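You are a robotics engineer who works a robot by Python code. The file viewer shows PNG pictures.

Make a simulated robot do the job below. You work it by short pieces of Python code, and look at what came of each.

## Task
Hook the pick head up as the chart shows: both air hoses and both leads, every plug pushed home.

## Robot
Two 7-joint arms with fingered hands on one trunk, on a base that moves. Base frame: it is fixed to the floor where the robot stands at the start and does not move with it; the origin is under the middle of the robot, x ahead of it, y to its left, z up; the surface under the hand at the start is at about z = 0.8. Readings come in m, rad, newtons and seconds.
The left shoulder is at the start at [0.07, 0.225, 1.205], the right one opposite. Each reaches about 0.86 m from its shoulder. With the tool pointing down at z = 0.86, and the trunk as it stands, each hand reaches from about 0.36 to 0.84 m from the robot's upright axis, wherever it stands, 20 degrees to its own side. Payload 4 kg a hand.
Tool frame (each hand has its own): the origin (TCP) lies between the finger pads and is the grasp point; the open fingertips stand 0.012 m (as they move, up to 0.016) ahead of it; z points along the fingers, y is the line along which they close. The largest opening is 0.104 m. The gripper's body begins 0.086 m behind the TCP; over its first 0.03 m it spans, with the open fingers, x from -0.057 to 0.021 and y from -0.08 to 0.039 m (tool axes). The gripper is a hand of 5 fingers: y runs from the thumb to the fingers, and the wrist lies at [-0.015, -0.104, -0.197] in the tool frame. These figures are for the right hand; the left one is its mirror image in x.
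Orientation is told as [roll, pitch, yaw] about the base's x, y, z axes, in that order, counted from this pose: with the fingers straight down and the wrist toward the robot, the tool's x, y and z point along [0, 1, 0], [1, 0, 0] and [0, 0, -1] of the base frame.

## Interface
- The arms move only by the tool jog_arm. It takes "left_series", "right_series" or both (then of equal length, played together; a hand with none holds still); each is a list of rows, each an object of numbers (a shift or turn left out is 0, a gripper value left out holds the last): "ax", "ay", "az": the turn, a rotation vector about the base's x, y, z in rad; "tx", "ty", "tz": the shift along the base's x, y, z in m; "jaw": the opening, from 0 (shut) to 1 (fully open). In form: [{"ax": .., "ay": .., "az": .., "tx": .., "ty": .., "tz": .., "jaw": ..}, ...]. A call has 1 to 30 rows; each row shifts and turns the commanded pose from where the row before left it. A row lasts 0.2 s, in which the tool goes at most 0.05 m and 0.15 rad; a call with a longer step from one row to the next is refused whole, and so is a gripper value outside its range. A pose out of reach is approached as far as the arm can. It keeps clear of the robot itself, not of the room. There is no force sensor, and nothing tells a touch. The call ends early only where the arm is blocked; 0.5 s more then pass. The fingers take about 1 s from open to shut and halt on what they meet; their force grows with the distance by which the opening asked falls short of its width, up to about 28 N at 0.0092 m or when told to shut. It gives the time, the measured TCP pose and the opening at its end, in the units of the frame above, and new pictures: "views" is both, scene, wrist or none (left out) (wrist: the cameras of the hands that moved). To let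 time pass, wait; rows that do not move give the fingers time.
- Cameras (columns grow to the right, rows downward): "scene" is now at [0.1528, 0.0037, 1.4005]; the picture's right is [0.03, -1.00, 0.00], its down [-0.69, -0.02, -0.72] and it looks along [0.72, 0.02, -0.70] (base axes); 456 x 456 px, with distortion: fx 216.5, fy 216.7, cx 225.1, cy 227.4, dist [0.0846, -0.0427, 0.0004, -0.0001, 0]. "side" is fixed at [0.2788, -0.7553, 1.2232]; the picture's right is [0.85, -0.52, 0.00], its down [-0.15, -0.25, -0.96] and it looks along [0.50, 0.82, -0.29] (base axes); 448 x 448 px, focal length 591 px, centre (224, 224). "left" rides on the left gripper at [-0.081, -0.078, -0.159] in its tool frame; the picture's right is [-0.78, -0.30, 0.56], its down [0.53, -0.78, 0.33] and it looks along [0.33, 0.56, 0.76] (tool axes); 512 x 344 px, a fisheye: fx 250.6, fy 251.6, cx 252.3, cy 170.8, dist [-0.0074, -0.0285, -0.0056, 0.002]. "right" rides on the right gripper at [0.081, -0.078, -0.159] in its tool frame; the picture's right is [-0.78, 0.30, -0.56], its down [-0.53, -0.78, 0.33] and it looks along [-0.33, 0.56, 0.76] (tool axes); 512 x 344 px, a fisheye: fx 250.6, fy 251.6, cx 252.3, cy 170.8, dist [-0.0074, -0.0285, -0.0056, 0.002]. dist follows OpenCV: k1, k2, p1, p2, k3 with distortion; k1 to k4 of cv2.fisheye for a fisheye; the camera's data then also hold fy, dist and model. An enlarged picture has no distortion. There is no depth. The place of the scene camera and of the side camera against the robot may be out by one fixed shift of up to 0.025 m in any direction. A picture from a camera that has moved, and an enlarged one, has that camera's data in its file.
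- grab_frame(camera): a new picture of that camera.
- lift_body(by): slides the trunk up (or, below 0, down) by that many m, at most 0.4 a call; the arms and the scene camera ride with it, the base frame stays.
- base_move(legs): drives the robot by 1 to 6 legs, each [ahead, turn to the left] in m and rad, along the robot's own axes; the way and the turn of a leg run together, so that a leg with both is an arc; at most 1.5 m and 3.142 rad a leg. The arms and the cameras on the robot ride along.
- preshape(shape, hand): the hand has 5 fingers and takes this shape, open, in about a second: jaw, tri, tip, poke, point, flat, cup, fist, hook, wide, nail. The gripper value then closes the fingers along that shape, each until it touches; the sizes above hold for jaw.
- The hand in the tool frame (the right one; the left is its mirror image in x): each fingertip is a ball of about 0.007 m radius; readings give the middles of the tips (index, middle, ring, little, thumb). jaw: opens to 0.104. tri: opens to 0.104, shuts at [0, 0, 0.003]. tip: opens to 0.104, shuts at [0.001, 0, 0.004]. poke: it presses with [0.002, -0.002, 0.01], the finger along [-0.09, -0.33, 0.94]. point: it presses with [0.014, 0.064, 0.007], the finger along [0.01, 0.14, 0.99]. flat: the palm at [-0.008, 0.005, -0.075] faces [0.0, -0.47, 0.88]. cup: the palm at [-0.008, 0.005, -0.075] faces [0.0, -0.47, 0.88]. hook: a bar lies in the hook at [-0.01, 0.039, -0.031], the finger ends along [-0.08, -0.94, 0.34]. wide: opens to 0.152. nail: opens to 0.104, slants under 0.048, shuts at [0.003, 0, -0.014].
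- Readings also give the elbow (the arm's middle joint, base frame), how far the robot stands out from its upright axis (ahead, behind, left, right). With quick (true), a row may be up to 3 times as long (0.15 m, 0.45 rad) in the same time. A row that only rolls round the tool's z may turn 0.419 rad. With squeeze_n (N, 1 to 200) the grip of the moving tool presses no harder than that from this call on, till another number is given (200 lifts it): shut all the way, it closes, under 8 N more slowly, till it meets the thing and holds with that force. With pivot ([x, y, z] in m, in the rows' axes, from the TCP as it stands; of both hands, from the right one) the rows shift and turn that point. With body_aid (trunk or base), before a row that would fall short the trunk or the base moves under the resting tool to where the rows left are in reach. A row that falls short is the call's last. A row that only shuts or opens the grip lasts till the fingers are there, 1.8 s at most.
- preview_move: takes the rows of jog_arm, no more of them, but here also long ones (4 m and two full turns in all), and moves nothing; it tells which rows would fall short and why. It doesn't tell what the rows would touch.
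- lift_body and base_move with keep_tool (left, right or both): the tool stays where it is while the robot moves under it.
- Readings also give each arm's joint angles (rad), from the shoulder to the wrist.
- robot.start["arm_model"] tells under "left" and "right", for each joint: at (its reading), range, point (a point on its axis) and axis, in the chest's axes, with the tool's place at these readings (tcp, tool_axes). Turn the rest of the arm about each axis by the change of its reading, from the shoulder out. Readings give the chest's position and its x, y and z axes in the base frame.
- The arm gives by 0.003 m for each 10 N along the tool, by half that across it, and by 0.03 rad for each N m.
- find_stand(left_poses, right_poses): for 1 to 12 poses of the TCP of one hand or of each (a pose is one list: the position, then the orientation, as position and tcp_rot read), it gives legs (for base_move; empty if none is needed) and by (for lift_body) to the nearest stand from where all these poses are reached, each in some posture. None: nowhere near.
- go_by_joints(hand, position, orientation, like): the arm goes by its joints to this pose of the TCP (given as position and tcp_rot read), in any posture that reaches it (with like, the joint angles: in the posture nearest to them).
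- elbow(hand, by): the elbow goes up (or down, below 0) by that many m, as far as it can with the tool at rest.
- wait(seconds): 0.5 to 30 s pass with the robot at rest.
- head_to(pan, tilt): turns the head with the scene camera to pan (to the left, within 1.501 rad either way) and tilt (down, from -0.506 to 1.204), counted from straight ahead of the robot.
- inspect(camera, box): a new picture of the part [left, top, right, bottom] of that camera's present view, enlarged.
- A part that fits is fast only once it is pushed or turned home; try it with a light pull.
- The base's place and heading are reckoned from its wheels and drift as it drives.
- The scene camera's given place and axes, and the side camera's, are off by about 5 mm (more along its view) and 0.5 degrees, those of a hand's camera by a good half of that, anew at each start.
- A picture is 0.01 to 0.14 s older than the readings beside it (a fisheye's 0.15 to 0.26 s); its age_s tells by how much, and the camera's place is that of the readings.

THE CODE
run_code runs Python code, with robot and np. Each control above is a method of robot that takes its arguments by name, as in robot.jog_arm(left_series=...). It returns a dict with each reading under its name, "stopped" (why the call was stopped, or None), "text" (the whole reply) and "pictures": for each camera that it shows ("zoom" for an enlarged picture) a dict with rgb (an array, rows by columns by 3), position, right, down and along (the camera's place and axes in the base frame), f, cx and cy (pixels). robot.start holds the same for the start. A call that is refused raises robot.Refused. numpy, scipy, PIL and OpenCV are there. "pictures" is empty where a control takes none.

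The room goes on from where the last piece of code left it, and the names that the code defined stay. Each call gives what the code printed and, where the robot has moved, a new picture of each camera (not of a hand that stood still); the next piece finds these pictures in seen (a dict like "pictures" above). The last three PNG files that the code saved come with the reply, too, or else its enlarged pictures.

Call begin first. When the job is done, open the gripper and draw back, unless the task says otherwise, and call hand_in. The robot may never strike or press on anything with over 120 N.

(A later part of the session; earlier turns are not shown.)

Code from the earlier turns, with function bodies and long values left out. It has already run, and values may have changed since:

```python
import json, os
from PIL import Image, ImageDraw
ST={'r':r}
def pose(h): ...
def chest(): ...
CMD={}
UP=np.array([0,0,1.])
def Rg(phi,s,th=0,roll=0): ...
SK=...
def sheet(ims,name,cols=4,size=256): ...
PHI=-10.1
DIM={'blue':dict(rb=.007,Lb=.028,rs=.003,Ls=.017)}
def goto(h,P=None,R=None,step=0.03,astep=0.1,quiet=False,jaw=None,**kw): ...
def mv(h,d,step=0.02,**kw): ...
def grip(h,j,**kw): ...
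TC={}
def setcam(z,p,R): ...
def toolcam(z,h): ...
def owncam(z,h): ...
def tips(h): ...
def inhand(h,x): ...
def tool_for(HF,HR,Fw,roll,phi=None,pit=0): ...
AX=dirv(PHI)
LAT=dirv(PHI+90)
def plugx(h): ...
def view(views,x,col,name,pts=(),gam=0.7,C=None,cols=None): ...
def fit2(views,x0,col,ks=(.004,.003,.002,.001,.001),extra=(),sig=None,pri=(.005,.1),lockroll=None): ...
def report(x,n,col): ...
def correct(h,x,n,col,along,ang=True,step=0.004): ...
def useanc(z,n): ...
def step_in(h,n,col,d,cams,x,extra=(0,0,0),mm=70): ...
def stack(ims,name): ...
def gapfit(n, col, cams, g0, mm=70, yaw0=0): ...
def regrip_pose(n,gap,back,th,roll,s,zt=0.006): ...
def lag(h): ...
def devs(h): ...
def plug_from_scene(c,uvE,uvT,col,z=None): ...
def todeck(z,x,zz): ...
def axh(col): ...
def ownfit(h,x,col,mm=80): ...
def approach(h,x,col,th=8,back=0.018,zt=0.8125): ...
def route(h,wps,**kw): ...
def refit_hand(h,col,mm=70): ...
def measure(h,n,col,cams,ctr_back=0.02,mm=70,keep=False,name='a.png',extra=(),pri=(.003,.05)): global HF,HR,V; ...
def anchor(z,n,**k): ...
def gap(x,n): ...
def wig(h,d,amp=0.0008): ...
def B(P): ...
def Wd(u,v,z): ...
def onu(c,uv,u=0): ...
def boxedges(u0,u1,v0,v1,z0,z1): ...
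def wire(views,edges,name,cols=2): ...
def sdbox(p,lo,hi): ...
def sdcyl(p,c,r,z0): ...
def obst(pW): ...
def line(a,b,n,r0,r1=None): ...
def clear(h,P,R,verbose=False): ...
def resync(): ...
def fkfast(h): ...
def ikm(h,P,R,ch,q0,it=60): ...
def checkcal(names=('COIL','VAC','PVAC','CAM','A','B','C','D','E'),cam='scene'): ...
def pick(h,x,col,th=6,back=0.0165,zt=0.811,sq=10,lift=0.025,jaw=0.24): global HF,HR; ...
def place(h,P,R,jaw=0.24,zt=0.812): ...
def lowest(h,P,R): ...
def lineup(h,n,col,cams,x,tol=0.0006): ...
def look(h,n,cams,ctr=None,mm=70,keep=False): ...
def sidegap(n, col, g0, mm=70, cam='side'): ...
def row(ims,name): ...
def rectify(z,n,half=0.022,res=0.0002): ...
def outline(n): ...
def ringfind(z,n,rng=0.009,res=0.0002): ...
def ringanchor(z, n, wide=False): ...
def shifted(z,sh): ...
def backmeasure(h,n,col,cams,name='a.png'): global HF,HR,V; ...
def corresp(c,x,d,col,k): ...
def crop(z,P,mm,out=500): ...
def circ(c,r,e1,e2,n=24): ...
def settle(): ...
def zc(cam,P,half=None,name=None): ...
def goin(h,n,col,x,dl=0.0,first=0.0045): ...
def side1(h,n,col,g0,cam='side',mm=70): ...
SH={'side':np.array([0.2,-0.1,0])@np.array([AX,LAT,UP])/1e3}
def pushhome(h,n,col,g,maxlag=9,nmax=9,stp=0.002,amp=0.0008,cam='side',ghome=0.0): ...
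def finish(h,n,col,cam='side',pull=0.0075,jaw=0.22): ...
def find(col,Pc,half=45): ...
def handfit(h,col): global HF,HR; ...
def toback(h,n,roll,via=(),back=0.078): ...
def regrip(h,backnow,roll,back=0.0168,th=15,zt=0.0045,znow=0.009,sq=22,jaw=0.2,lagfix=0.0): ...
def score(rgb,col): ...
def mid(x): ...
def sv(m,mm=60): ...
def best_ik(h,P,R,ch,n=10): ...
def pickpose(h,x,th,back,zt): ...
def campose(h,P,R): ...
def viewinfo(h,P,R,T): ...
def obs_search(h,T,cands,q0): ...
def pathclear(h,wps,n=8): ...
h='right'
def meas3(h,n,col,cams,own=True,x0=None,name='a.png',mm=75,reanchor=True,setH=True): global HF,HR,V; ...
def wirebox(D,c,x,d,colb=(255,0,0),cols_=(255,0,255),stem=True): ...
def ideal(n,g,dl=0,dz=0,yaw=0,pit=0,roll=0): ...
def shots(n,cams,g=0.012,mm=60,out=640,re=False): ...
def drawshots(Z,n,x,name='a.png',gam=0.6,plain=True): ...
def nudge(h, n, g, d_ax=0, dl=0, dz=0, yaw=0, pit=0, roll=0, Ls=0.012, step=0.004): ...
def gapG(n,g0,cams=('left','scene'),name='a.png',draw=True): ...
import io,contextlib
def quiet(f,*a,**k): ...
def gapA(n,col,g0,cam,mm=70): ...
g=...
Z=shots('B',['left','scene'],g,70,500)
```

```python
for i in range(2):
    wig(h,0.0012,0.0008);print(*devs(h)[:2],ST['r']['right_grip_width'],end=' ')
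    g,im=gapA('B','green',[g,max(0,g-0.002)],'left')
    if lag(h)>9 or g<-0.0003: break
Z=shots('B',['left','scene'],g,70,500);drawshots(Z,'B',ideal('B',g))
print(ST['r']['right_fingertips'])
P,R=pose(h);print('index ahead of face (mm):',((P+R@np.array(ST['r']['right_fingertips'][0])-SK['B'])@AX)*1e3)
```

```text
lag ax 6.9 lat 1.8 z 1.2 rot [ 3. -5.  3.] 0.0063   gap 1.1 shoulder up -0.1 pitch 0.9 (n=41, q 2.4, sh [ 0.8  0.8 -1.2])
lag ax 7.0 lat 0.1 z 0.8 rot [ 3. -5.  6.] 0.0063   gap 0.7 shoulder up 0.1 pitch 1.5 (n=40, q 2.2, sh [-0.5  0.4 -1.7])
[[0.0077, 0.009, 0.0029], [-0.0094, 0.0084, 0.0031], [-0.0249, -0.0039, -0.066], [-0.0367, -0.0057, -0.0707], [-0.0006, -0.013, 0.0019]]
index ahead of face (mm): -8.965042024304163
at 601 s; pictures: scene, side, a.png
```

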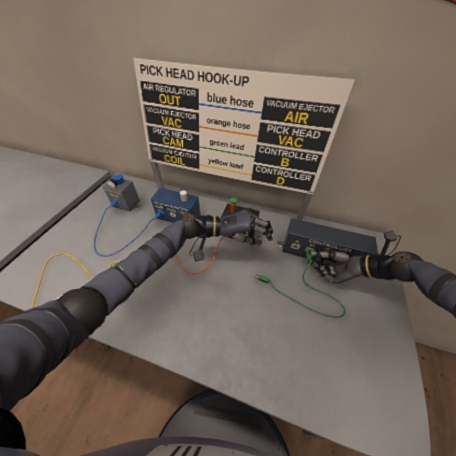

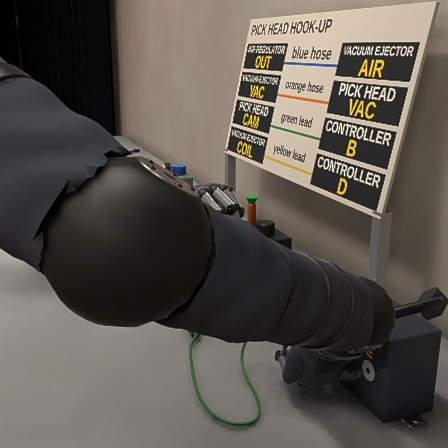

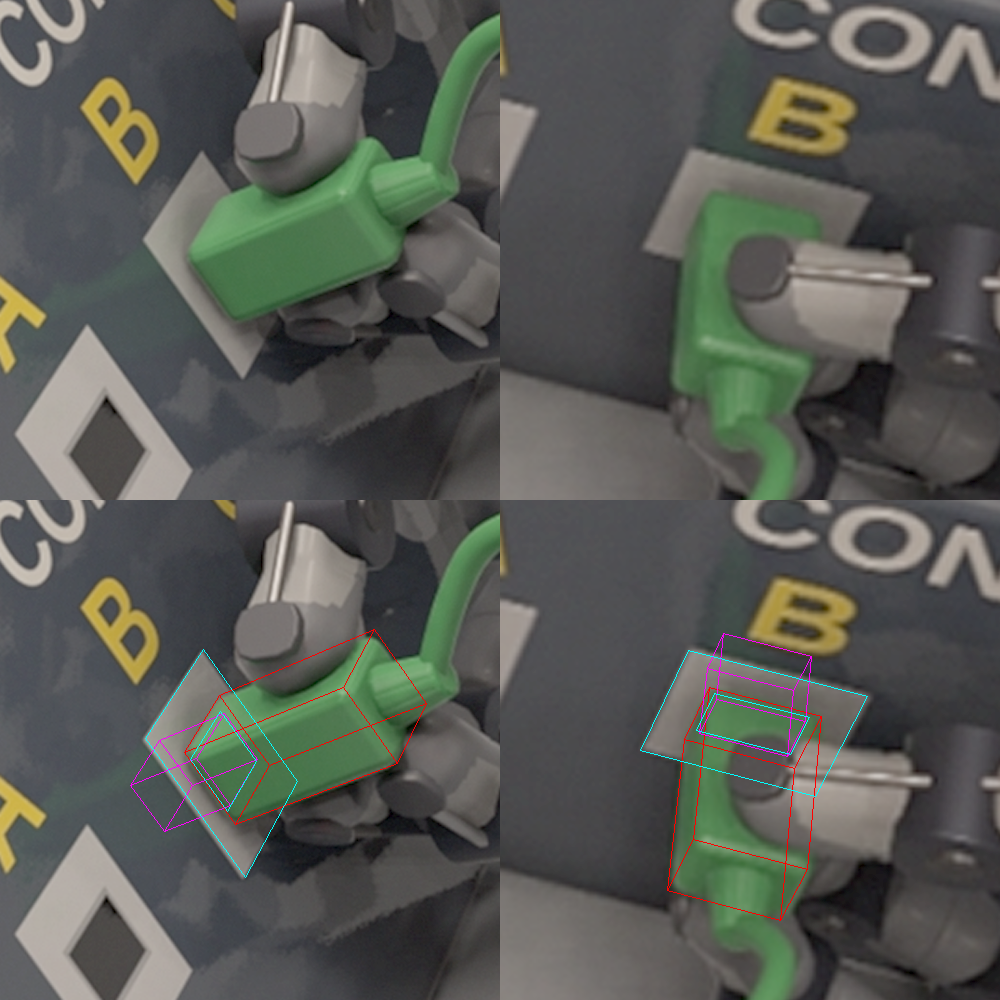

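```python
for i in range(3):
    wig(h,0.001,0.0008);print(*devs(h)[:2],ST['r']['right_grip_width'],end=' ')
    g,im=gapA('B','green',[g,max(-0.0005,g-0.002)],'left')
    if lag(h)>9 or g<-0.0003: break
Z=shots('B',['left','scene'],g,70,500);drawshots(Z,'B',ideal('B',g))
print(ST['r']['right_fingertips'])
P,R=pose(h);print('index ahead of face (mm):',((P+R@np.array(ST['r']['right_fingertips'][0])-SK['B'])@AX)*1e3)
```

```text
lag ax 7.7 lat -0.1 z 0.8 rot [ 4. -3.  7.] 0.0063   gap 0.6 shoulder up -0.0 pitch 1.5 (n=39, q 2.3, sh [ 0.7  0.8 -1.2])
lag ax 8.8 lat 0.9 z 1.7 rot [ 5. -1. 10.] 0.0061   gap 0.5 shoulder up -0.2 pitch 1.3 (n=39, q 2.3, sh [ 0.7  0.8 -1.3])
lag ax 9.7 lat 1.0 z 1.6 rot [ 4. -1. 11.] 0.0061   gap 0.4 shoulder up -0.2 pitch 1.1 (n=39, q 2.3, sh [ 0.7  0.8 -1.3])
[[0.0077, 0.009, 0.0029], [-0.0096, 0.0082, 0.0028], [-0.0249, -0.0039, -0.066], [-0.0367, -0.0057, -0.0707], [-0.0006, -0.013, 0.0019]]
index ahead of face (mm): -8.744715304886329
at 606 s; pictures: scene, side, a.png
```

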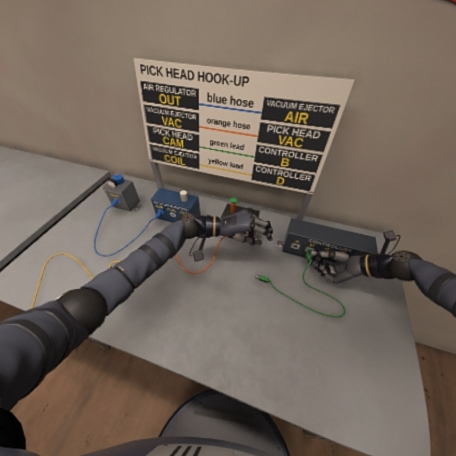

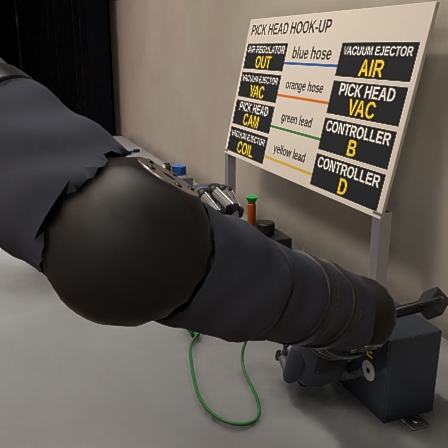

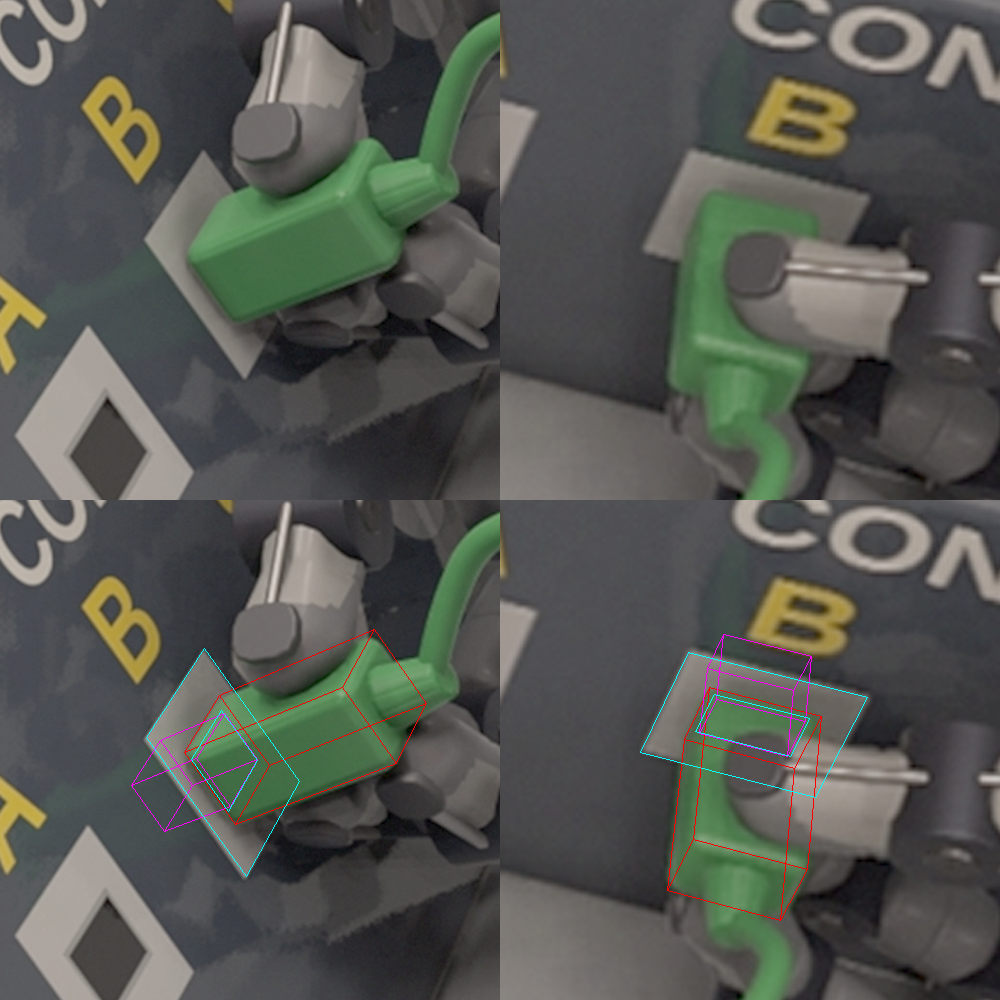

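```python
mv(h,-0.008*AX,step=0.003,gain=0,quiet=True);print(*devs(h)[:2])
g,im=gapA('B','green',[g,0.002],'left')
grip(h,0.17)
g,im=gapA('B','green',[g,0.002],'left')
mv(h,-0.0035*AX,step=0.002,gain=0,quiet=True);print(*devs(h)[:2])
Z=shots('B',['left','scene'],g,70,500);drawshots(Z,'B',ideal('B',g))
P,R=pose(h);print('index ahead of face (mm):',((P+R@np.array(ST['r']['right_fingertips'][0])-SK['B'])@AX)*1e3)
```

```text
lag ax 2.4 lat 0.2 z 1.5 rot [ 5. -4.  1.]
  gap 0.2 shoulder up 0.1 pitch 1.0 (n=41, q 2.2, sh [-0.5  0.1 -1. ])
width 0.0213 [[0.0081, 0.015, 0.0031], [-0.0097, 0.0119, 0.003]] [-0.0004, -0.0178, 0.0021]
  gap 0.0 shoulder up -0.0 pitch 0.7 (n=52, q 2.2, sh [-0.5  0.2 -1.2])
lag ax -0.5 lat 0.2 z -2.1 rot [ 5. -6. -2.]
index ahead of face (mm): -10.035134530181274
at 611 s; pictures: scene, right, side, a.png
```

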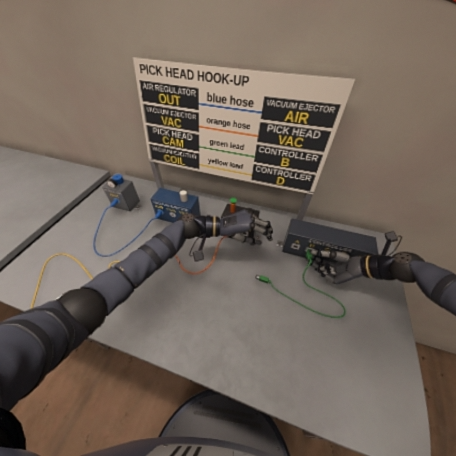

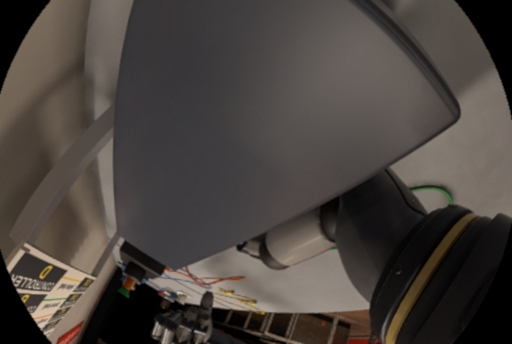

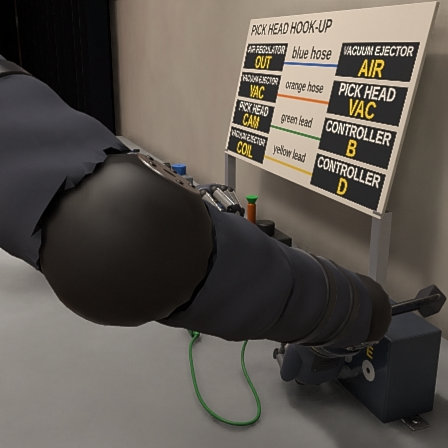

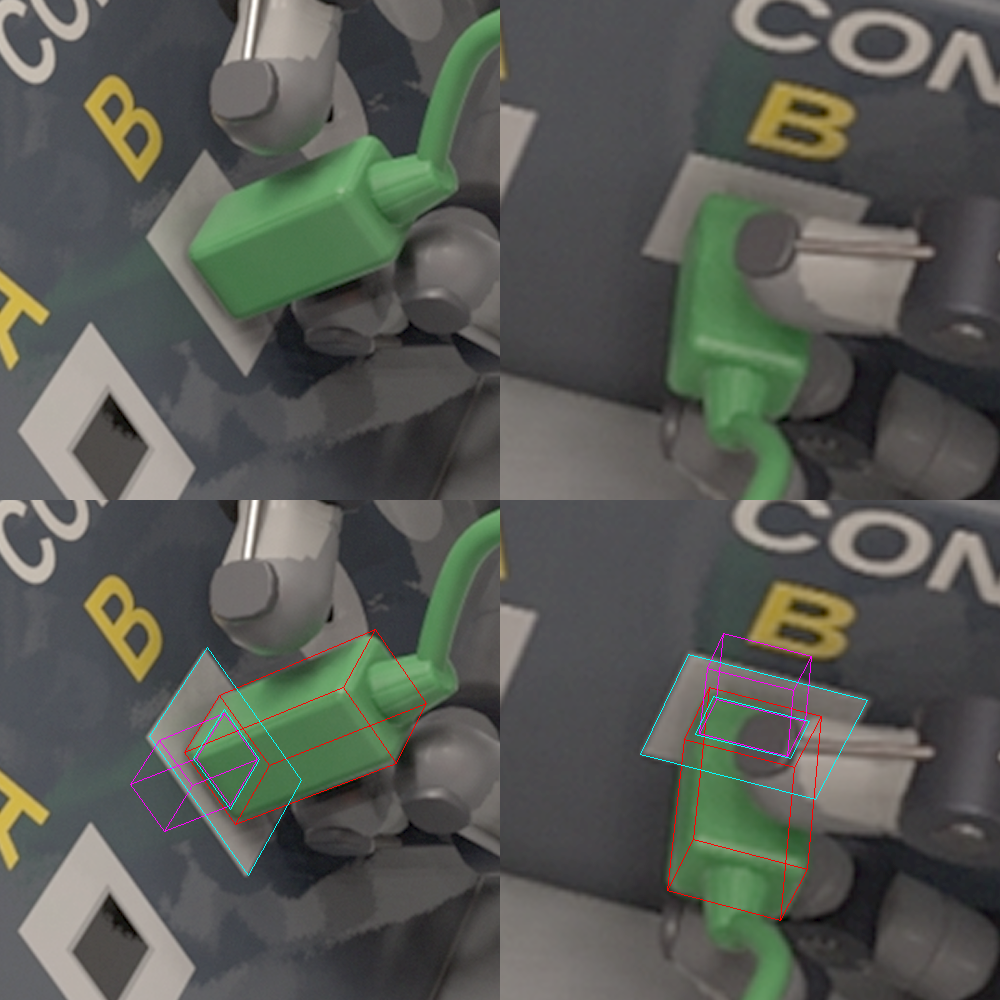

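```python
def idx(h,n):
    P,R=pose(h);return round(float((P+R@np.array(ST['r'][h+'_fingertips'][0])-SK[n])@AX)*1e3,1)
mv(h,-0.003*AX+0.001*LAT,step=0.002,gain=0,quiet=True)
grip(h,0.0,squeeze_n=28);print(*devs(h)[:2],idx(h,'B'))
for i in range(5):
    wig(h,0.002,0.0006);print(*devs(h)[:2],ST['r']['right_grip_width'],idx(h,'B'),end=' ')
    g,im=gapA('B','green',[g,max(-0.0005,g-0.002)],'left')
    if lag(h)>7.5: break
Z=shots('B',['left','scene'],g,70,500);drawshots(Z,'B',ideal('B',g))
```

```text
width 0.006 [[0.0102, 0.0104, 0.0037], [-0.0081, 0.0073, 0.0041]] [0.0009, -0.012, 0.002]
lag ax 2.1 lat 0.4 z 0.2 rot [ 0.  3. -1.] -13.0
lag ax 4.5 lat 0.3 z 0.6 rot [2. 9. 3.] 0.0056 -11.9   gap 0.4 shoulder up -0.0 pitch 2.7 (n=37, q 2.3, sh [-0.6  0.1 -1.1])
lag ax 5.8 lat 0.5 z 0.3 rot [4. 8. 4.] 0.0063 -17.0   gap 0.3 shoulder up -0.0 pitch 2.5 (n=37, q 2.4, sh [ 0.2  0.4 -1. ])
lag ax 6.8 lat 1.0 z 1.6 rot [ 0. 11.  7.] 0.006 -14.3   gap 0.3 shoulder up -0.2 pitch 4.1 (n=36, q 2.4, sh [ 0.3  0.5 -1. ])
lag ax 8.4 lat 1.0 z 1.1 rot [ 1.  8. 10.] 0.0058 -15.8   gap 0.2 shoulder up -0.1 pitch 3.9 (n=36, q 2.3, sh [-0.1  0.6 -1.8])
at 620 s; pictures: scene, right, side, a.png
```

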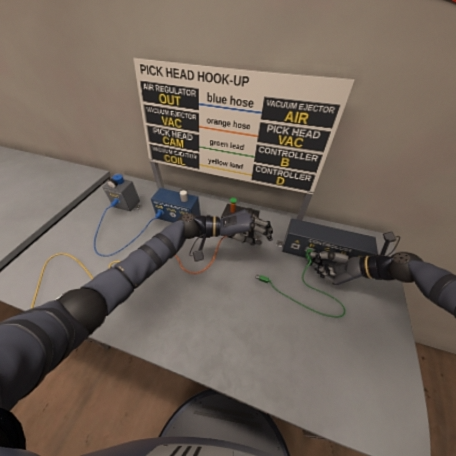

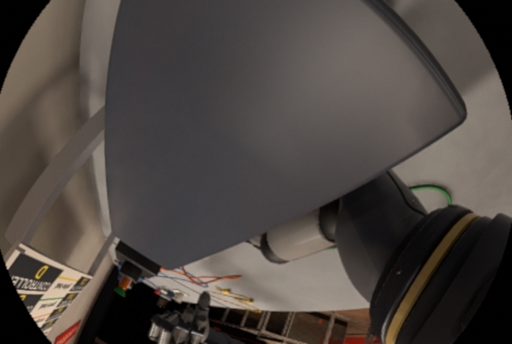

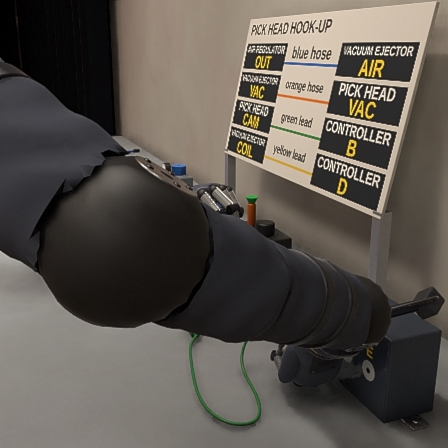

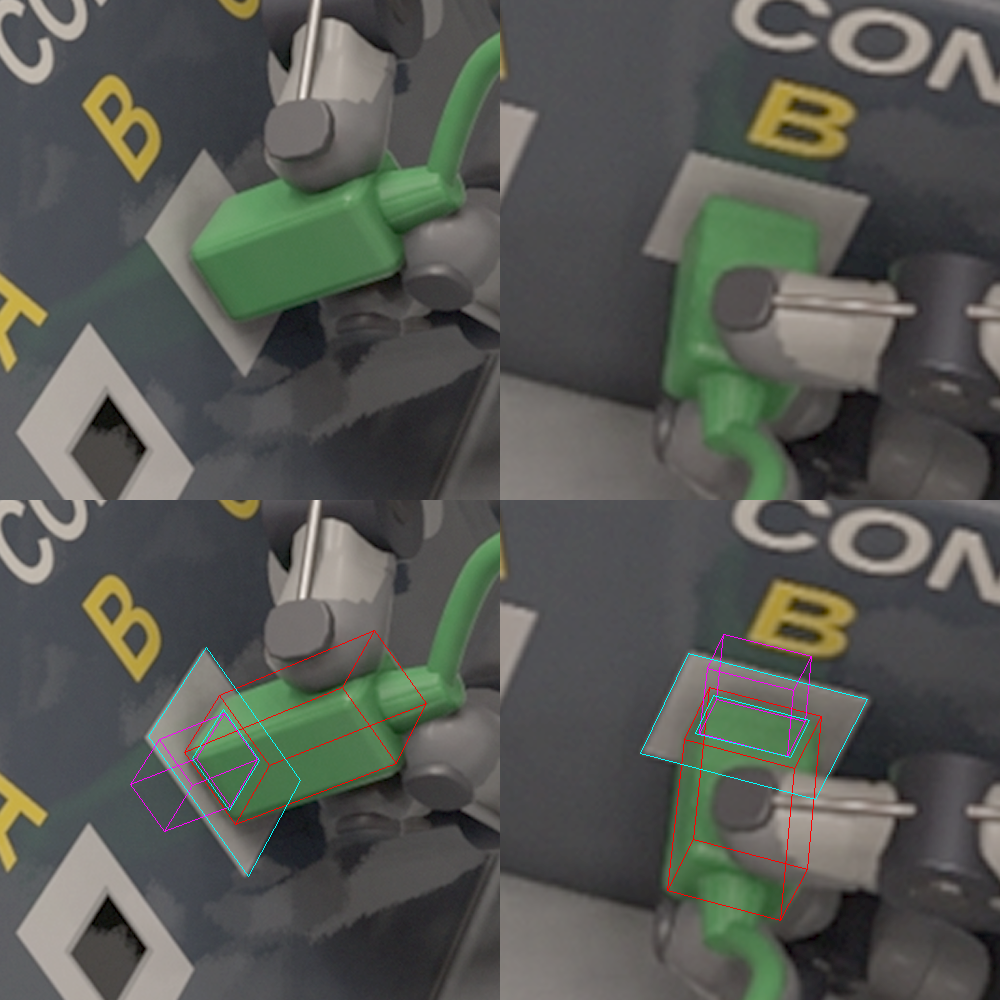

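```python
mv(h,-0.0075*AX,step=0.003,gain=0,quiet=True);print(*devs(h)[:2])
grip(h,0.16)
g,im=gapA('B','green',[g,0.002],'left')
print(idx(h,'B'))
mv(h,0.002*AX+0.0005*UP,gain=0,quiet=True)
grip(h,0.0,squeeze_n=20);print(*devs(h)[:2],idx(h,'B'))
for i in range(2):
    wig(h,0.002,0.0006);print(*devs(h)[:2],ST['r']['right_grip_width'],idx(h,'B'),end=' ')
    g,im=gapA('B','green',[g,max(-0.0005,g-0.002)],'left')
im0=im
mv(h,-0.009*AX,step=0.002,gain=0,quiet=True);print('pull',*devs(h)[:2],idx(h,'B'))
g,im=gapA('B','green',[g,0.003],'left')
row([im0,im],'a.png')
```

```text
lag ax 4.1 lat 0.4 z 2.2 rot [ 1. 11.  3.]
width 0.0185 [[0.0088, 0.0153, 0.0039], [-0.0083, 0.0144, 0.0044]] [-0.0001, -0.0154, 0.003]
  gap 0.3 shoulder up -0.0 pitch 2.9 (n=50, q 2.4, sh [ 0.5  0.9 -1.9])
-12.5
width 0.0092 [[0.0082, 0.0118, 0.0034], [-0.0083, 0.0105, 0.0036]] [-0.001, -0.0111, 0.0019]
lag ax 1.4 lat 2.3 z -0.8 rot [ 2.  1. -2.] -11.7
lag ax 2.9 lat 2.2 z -0.5 rot [ 2.  2. -1.] 0.0091 -11.2   gap 0.8 shoulder up 0.0 pitch 1.8 (n=38, q 2.4, sh [ 0.6  0.9 -1.9])
lag ax 5.4 lat 1.2 z -0.0 rot [1. 3. 4.] 0.0091 -11.1   gap 0.8 shoulder up -0.1 pitch 2.5 (n=37, q 2.3, sh [ 0.5  0.9 -1.8])
pull lag ax -2.9 lat 1.8 z -1.2 rot [ 2. -1. -5.] -12.0
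  gap 1.0 shoulder up 0.4 pitch 1.1 (n=39, q 2.4, sh [ 0.2  0.6 -1.3])
at 630 s; pictures: scene, right, side, a.png
```

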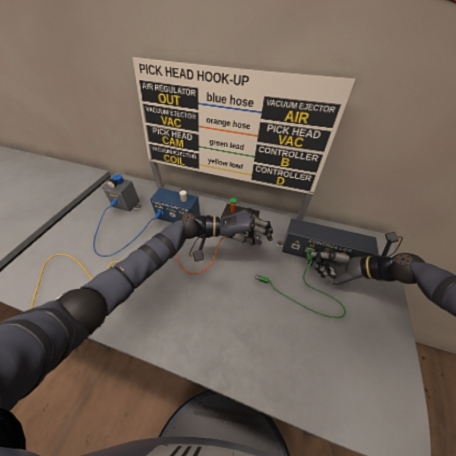

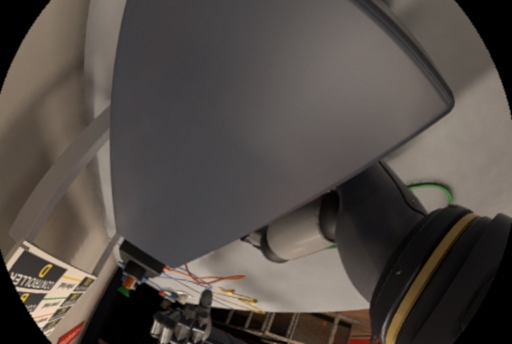

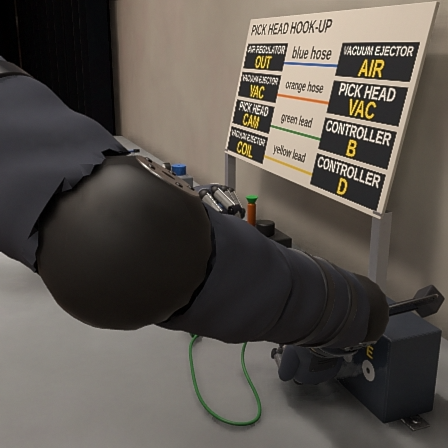

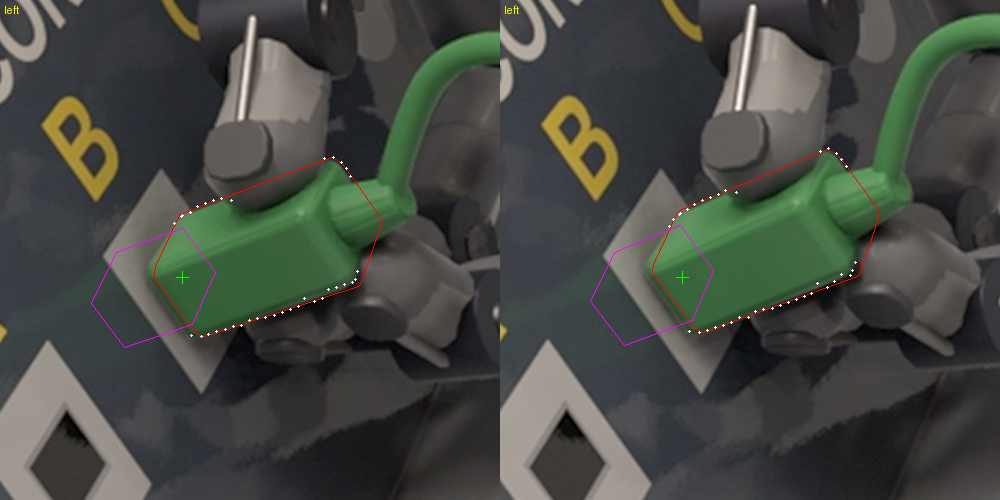

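```python
mv(h,0.004*AX-0.0018*LAT+0.0005*UP,gain=0,quiet=True)
for i in range(3):
    wig(h,0.002,0.0006);print(*devs(h)[:2],ST['r']['right_grip_width'],idx(h,'B'),end=' ')
    g,im=gapA('B','green',[g,max(-0.0005,g-0.002)],'left')
mv(h,-0.005*AX,gain=0,quiet=True)
grip(h,0.19)
mv(h,-0.025*LAT-0.004*AX+0.002*UP,step=0.006,gain=0,quiet=True)
g,im=gapA('B','green',[g,0.002],'left')
Z=shots('B',['left','scene'],0.015,110,500);drawshots(Z,'B',ideal('B',g))
```

```text
lag ax 1.1 lat 0.7 z -0.7 rot [ 2.  3. -4.] 0.0091 -10.0   gap 1.2 shoulder up 0.3 pitch 0.5 (n=41, q 2.5, sh [ 1.6  0.9 -0.5])
lag ax 4.2 lat 0.2 z -0.2 rot [3. 5. 1.] 0.0091 -11.1   gap 1.2 shoulder up 0.3 pitch 0.9 (n=41, q 2.4, sh [ 1.6  0.9 -0.5])
lag ax 5.7 lat 0.2 z 0.1 rot [3. 5. 3.] 0.009 -11.1   gap 1.3 shoulder up 0.2 pitch 1.6 (n=39, q 2.3, sh [ 0.1  0.3 -0.8])
width 0.0193 [[0.0085, 0.0175, 0.0041], [-0.009, 0.0158, 0.0036]] [-0.0005, -0.0179, 0.0019]
  gap 1.1 shoulder up 0.3 pitch -0.5 (n=51, q 2.5, sh [-0.4  0.1 -0.7])
at 640 s; pictures: scene, right, side, a.png
```

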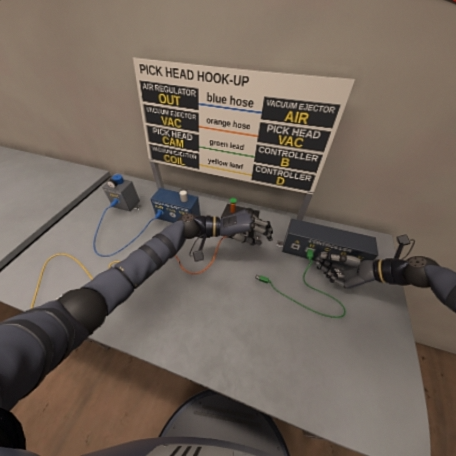

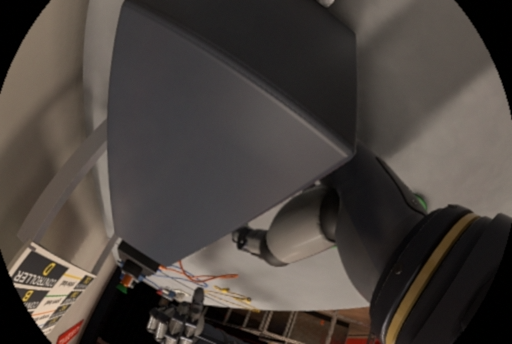

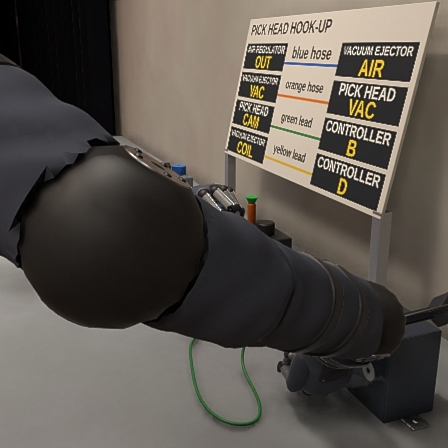

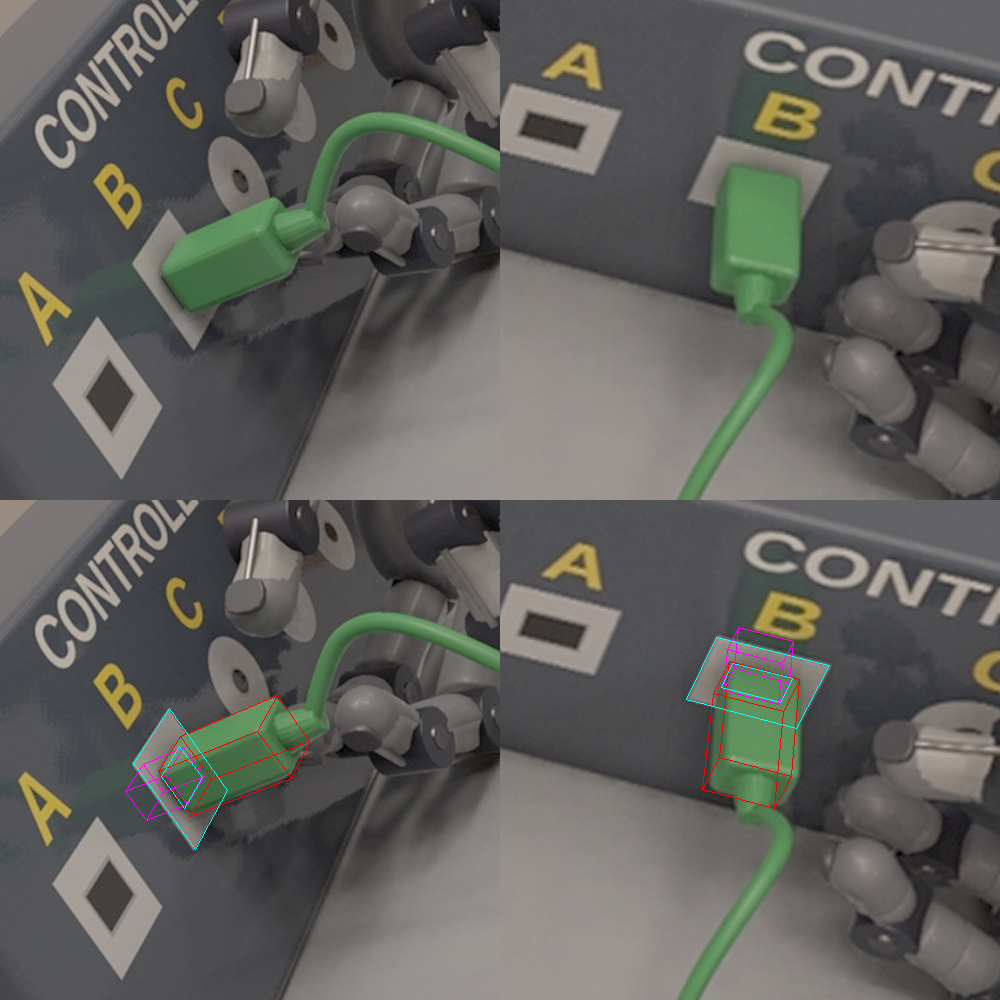

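```python
P,R=CMD[h];pc,_=campose(h,P,R);print(B(pc))
du=-0.012-B(pc)[0]
wps=[(P-0.015*LAT+0.02*UP-0.01*AX,R),(P-0.015*LAT+0.03*UP+du*AX,R)]
pathclear(h,wps);route(h,wps,step=0.015)
ims=[]
for cam in['right','left']:
    z=zc(cam,SK['B']-0.008*AX,25);c=crop(z,SK['B']-0.008*AX,45,700);print(B(z['position']));ims.append(Image.fromarray(c['rgb']).point(lambda v:255*(v/255)**0.6))
row(ims,'a.png')
```

```text
[ 0.0291 -0.6417  0.9427]
path clear 0.002 low 0.006
right P [0.6936, -0.2405, 0.8826] rpy [ 63.1  84.6 -44.3] w 0.0188 q [0.703, 1.098, -1.229, 1.504, 2.243, -0.681, 1.559] elb [0.3578, -0.5133, 1.1374]
[-0.0112 -0.6618  0.9787]
[-0.1958 -0.1636  0.9601]
at 642 s; pictures: scene, right, side, a.png
```

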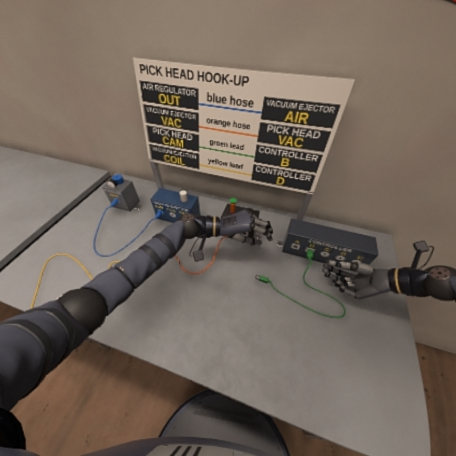

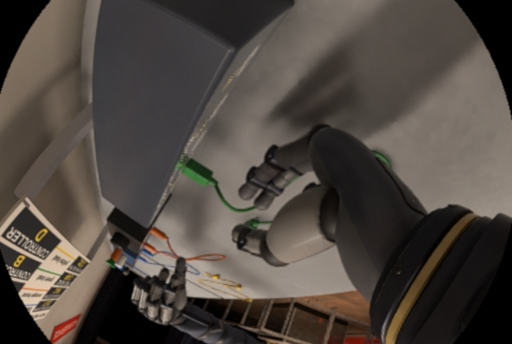

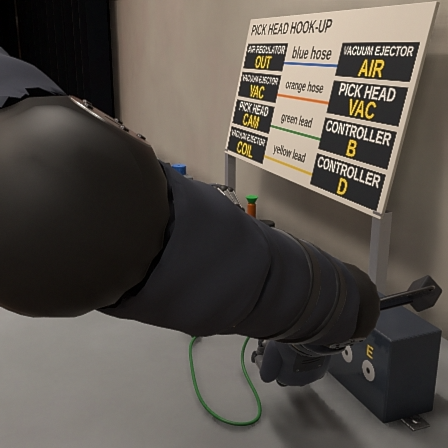

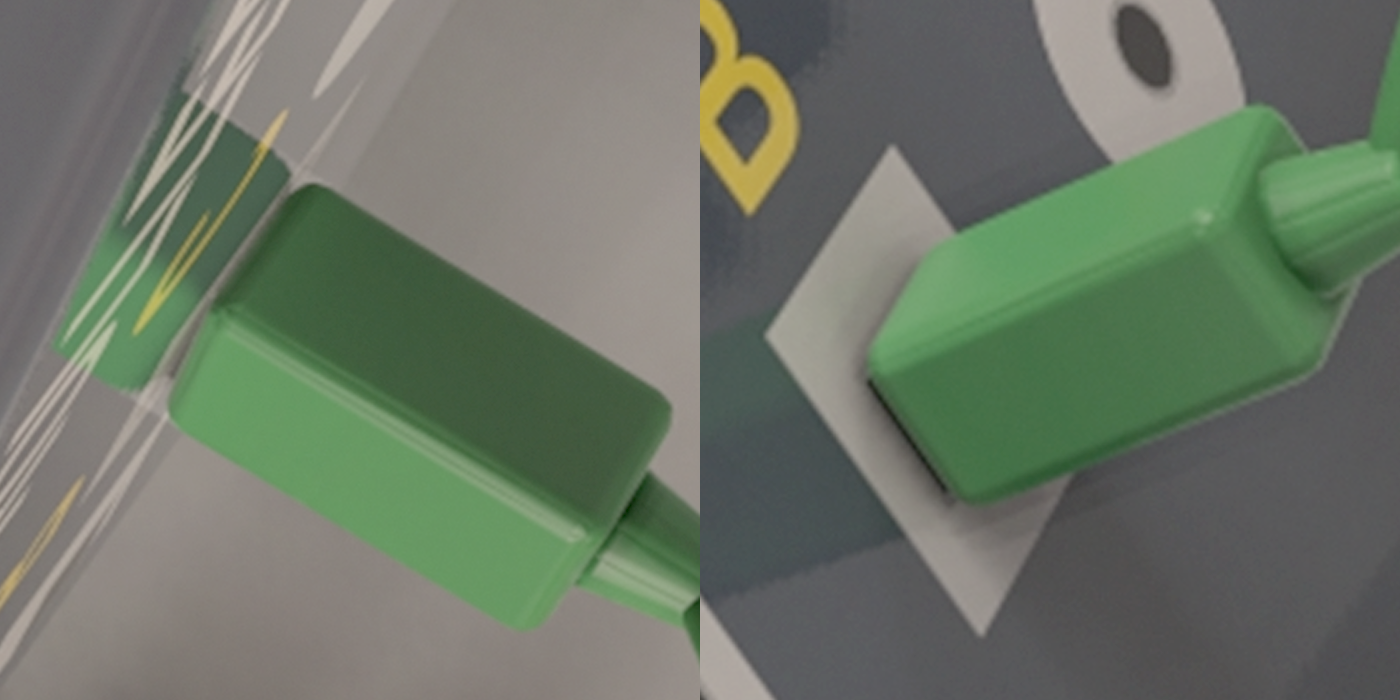

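```python
T=SK['B']-0.002*AX
cands=[]
for roll in(-60,-75,-90):
    for dphi in(0,10):
        for th in(0,10):
            R=Rg(PHI+dphi,-1,th,roll);pc=R@TC['left'][0]
            for vcam in(-0.10,-0.14):
                for zc_ in(0.98,1.02):
                    P=Wd(-0.012,vcam,zc_)-pc;cands.append((P,R,(roll,dphi,th,vcam,zc_)))
o=obs_search('left',T,cands,ST['r']['left_joint angles'])
print(len(o))
for t in o[:20]: print(t[0],B(t[1]),{k:(v if k in('cam','dirB') else float(v)) for k,v in t[3].items()},round(t[4],2),t[5].round(2))
for roll in(0,10,20):
    P,R=regrip_pose('B',0,0.0175,15,roll,1,0.0045);q,e,m,el=ikm('right',P,R,chest(),[0.552,0.391,-1.051,1.749,-0.096,-1.492,1.47]);print(roll,q.round(2),round(e,4),round(m,2),el.round(2),clear('right',P,R,True))
```

```text
12
(-75, 0, 0, -0.1, 1.02) [-0.0925 -0.2337  0.903 ] {'cam': array([0.816, 0.139, 1.02 ]), 'dist': 0.388, 'off': 32.1, 'dirB': array([ 0.03, -0.89, -0.45]), 'occ': 0.056, 'clear': 0.068, 'low': 0.071} 0.71 [ 1.32  0.55 -1.82  1.33  2.15 -0.84  1.82]
(-75, 0, 0, -0.14, 1.02) [-0.0925 -0.2737  0.903 ] {'cam': array([0.809, 0.1  , 1.02 ]), 'dist': 0.352, 'off': 30.1, 'dirB': array([ 0.03, -0.87, -0.49]), 'occ': 0.056, 'clear': 0.061, 'low': 0.071} 0.71 [ 1.33  0.48 -1.86  1.34  2.13 -0.78  1.9 ]
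(-75, 0, 10, -0.1, 1.02) [-0.0636 -0.2448  0.9   ] {'cam': array([0.816, 0.139, 1.02 ]), 'dist': 0.388, 'off': 26.3, 'dirB': array([ 0.03, -0.89, -0.45]), 'occ': 0.043, 'clear': 0.044, 'low': 0.067} 0.67 [ 1.35  0.52 -1.89  1.35  2.11 -0.65  2.  ]
(-75, 0, 10, -0.14, 1.02) [-0.0636 -0.2848  0.9   ] {'cam': array([0.809, 0.1  , 1.02 ]), 'dist': 0.352, 'off': 23.9, 'dirB': array([ 0.03, -0.87, -0.49]), 'occ': 0.043, 'clear': 0.047, 'low': 0.067} 0.63 [ 1.37  0.44 -1.93  1.36  2.09 -0.59  2.09]
(-75, 10, 0, -0.1, 1.02) [-0.0681 -0.2456  0.903 ] {'cam': array([0.816, 0.139, 1.02 ]), 'dist': 0.388, 'off': 26.6, 'dirB': array([ 0.03, -0.89, -0.45]), 'occ': 0.045, 'clear': 0.05, 'low': 0.071} 0.68 [ 1.35  0.53 -1.89  1.36  2.12 -0.69  2.03]
(-75, 10, 0, -0.14, 1.02) [-0.0681 -0.2856  0.903 ] {'cam': array([0.809, 0.1  , 1.02 ]), 'dist': 0.352, 'off': 24.3, 'dirB': array([ 0.03, -0.87, -0.49]), 'occ': 0.045, 'clear': 0.052, 'low': 0.071} 0.64 [ 1.37  0.44 -1.93  1.36  2.1  -0.63  2.12]
(-90, 0, 0, -0.1, 1.02) [-0.0925 -0.2594  0.9416] {'cam': array([0.816, 0.139, 1.02 ]), 'dist': 0.388, 'off': 23.1, 'dirB': array([ 0.03, -0.89, -0.45]), 'occ': 0.056, 'clear': 0.068, 'low': 0.094} 0.71 [ 1.07  0.57 -1.44  1.31  2.15 -0.97  1.73]
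(-90, 0, 0, -0.14, 1.02) [-0.0925 -0.2994  0.9416] {'cam': array([0.809, 0.1  , 1.02 ]), 'dist': 0.352, 'off': 22.3, 'dirB': array([ 0.03, -0.87, -0.49]), 'occ': 0.056, 'clear': 0.06, 'low': 0.094} 0.71 [ 1.11  0.51 -1.51  1.32  2.16 -0.88  1.78]
(-90, 0, 10, -0.1, 1.02) [-0.0636 -0.2709  0.9416] {'cam': array([0.816, 0.139, 1.02 ]), 'dist': 0.388, 'off': 15.2, 'dirB': array([ 0.03, -0.89, -0.45]), 'occ': 0.039, 'clear': 0.048, 'low': 0.094} 0.68 [ 1.14  0.56 -1.56  1.34  2.18 -0.74  1.86]
(-90, 0, 10, -0.14, 1.02) [-0.0636 -0.3109  0.9416] {'cam': array([0.809, 0.1  , 1.02 ]), 'dist': 0.352, 'off': 14.0, 'dirB': array([ 0.03, -0.87, -0.49]), 'occ': 0.038, 'clear': 0.051, 'low': 0.094} 0.67 [ 1.18  0.49 -1.64  1.35  2.19 -0.66  1.92]
(-90, 10, 0, -0.1, 1.02) [-0.0636 -0.2709  0.9416] {'cam': array([0.816, 0.139, 1.02 ]), 'dist': 0.388, 'off': 15.2, 'dirB': array([ 0.03, -0.89, -0.45]), 'occ': 0.039, 'clear': 0.048, 'low': 0.094} 0.68 [ 1.14  0.56 -1.56  1.34  2.18 -0.74  1.86]
(-90, 10, 0, -0.14, 1.02) [-0.0636 -0.3109  0.9416] {'cam': array([0.809, 0.1  , 1.02 ]), 'dist': 0.352, 'off': 14.0, 'dirB': array([ 0.03, -0.87, -0.49]), 'occ': 0.038, 'clear': 0.051, 'low': 0.094} 0.67 [ 1.18  0.49 -1.64  1.35  2.19 -0.66  1.92]
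{'ct': (-0.001, 22)}
0 [ 0.48 -0.16 -0.23  1.31 -0.75 -1.83  1.92] 0.0 0.18 [ 0.41 -0.17  0.98] -0.0014119663466757946
{'ct': (-0.001, 22)}
10 [ 0.46 -0.06 -0.26  1.42 -0.49 -1.85  1.96] 0.0 0.15 [ 0.41 -0.2   0.98] -0.00141196634667593
{'ct': (-0.001, 22)}
20 [ 0.57  0.3  -0.61  1.5   0.17 -1.85  2.34] 0.0 0.15 [ 0.43 -0.31  1.  ] -0.001411966346675864
at 642 s; pictures: none, as the robot has not moved
```

```python
Rl=Rg(PHI,-1,0,-80);Pl=Wd(-0.008,-0.14,1.02)-Rl@TC['left'][0]
wps=[(Pl+[-0.01,0,0.02],Rl),(Pl,Rl)]
m,lo=pathclear('left',wps);assert m>0.03
route('left',wps)
def graze(cam,n,mm=40,out=600):
    z=zc(cam,SK[n]-0.008*AX,22);c=crop(z,SK[n]-0.008*AX,mm,out);return Image.fromarray(c['rgb']).point(lambda v:255*(v/255)**0.6)
row([graze('left','B'),graze('right','B')],'a.png')
```

```text
path clear 0.031 low 0.077
left P [0.7086, -0.0287, 0.9144] rpy [ 1.1 79.9 80.7] w 0.024 q [1.258, 0.485, -1.74, 1.312, 2.154, -0.827, 1.845] elb [0.5278, 0.3579, 1.169]
at 650 s; pictures: scene, left, side, a.png
```

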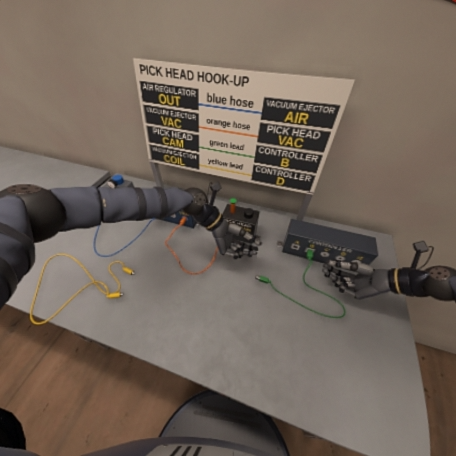

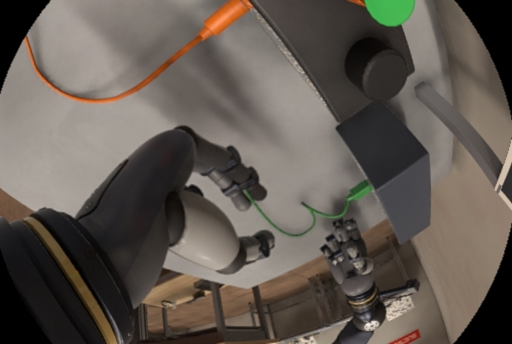

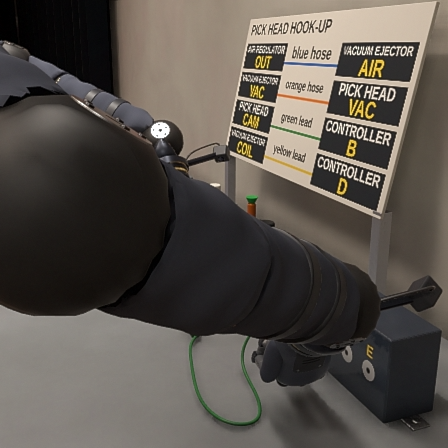

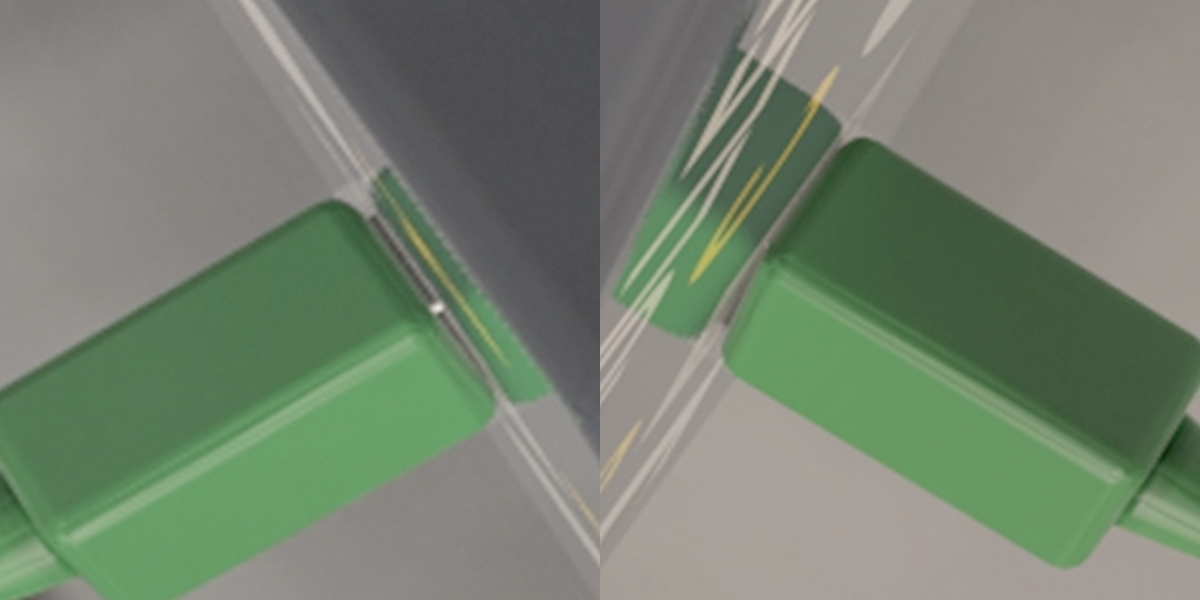

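```python
P,R=CMD[h];Prel=P+0.040*LAT-0.032*UP+(0.004-du)*AX
Pg=Prel-0.0005*AX
route(h,[(Pg-0.03*LAT+0.006*UP-0.004*AX,R)],step=0.015)
goto(h,Pg,R,step=0.005,gain=0,quiet=True);print(*devs(h)[:2],idx(h,'B'))
grip(h,0.0,squeeze_n=28);print(*devs(h)[:2],idx(h,'B'))
ims=[graze('left','B',out=400)]
mv(h,0.0015*LAT,gain=0,quiet=True)
for i in range(3):
    wig(h,0.0025,0.0007);print(*devs(h)[:2],ST['r']['right_grip_width'],idx(h,'B'))
    ims.append(graze('left','B',out=400))
    if lag(h)>7.5: break
z=zc('scene',SK['B']-0.012*AX);c=crop(shifted(z,SH['scene']),SK['B']-0.012*AX,60,400);im=Image.fromarray(c['rgb']).point(lambda v:255*(v/255)**0.6);wirebox(ImageDraw.Draw(im),c,ideal('B',0),DIM['green'],stem=False);ims.append(im)
sheet(ims,'a.png',3,400)
```

```text
right P [0.735, -0.2366, 0.8581] rpy [ 63.9  84.6 -43.4] w 0.0188 q [0.731, 0.939, -1.206, 1.265, 2.244, -0.764, 1.492] elb [0.3875, -0.4796, 1.1106]
lag ax 0.4 lat 0.1 z -0.8 rot [-1.  0. -3.] -10.8
width 0.008 [[0.0007, 0.0113, 0.0042], [-0.0137, 0.0071, 0.0027]] [-0.0001, -0.01, 0.0016]
lag ax -0.9 lat -0.2 z -2.3 rot [-1. -4. -3.] -17.7
lag ax 1.8 lat 0.9 z -2.1 rot [ 2. -2.  1.] 0.0072 -17.9
lag ax 5.1 lat 0.4 z -1.3 rot [ 1. -2.  2.] 0.0071 -18.7
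lag ax 7.1 lat 0.1 z -1.1 rot [2. 0. 5.] 0.0071 -18.3
at 661 s; pictures: scene, right, side, a.png
```

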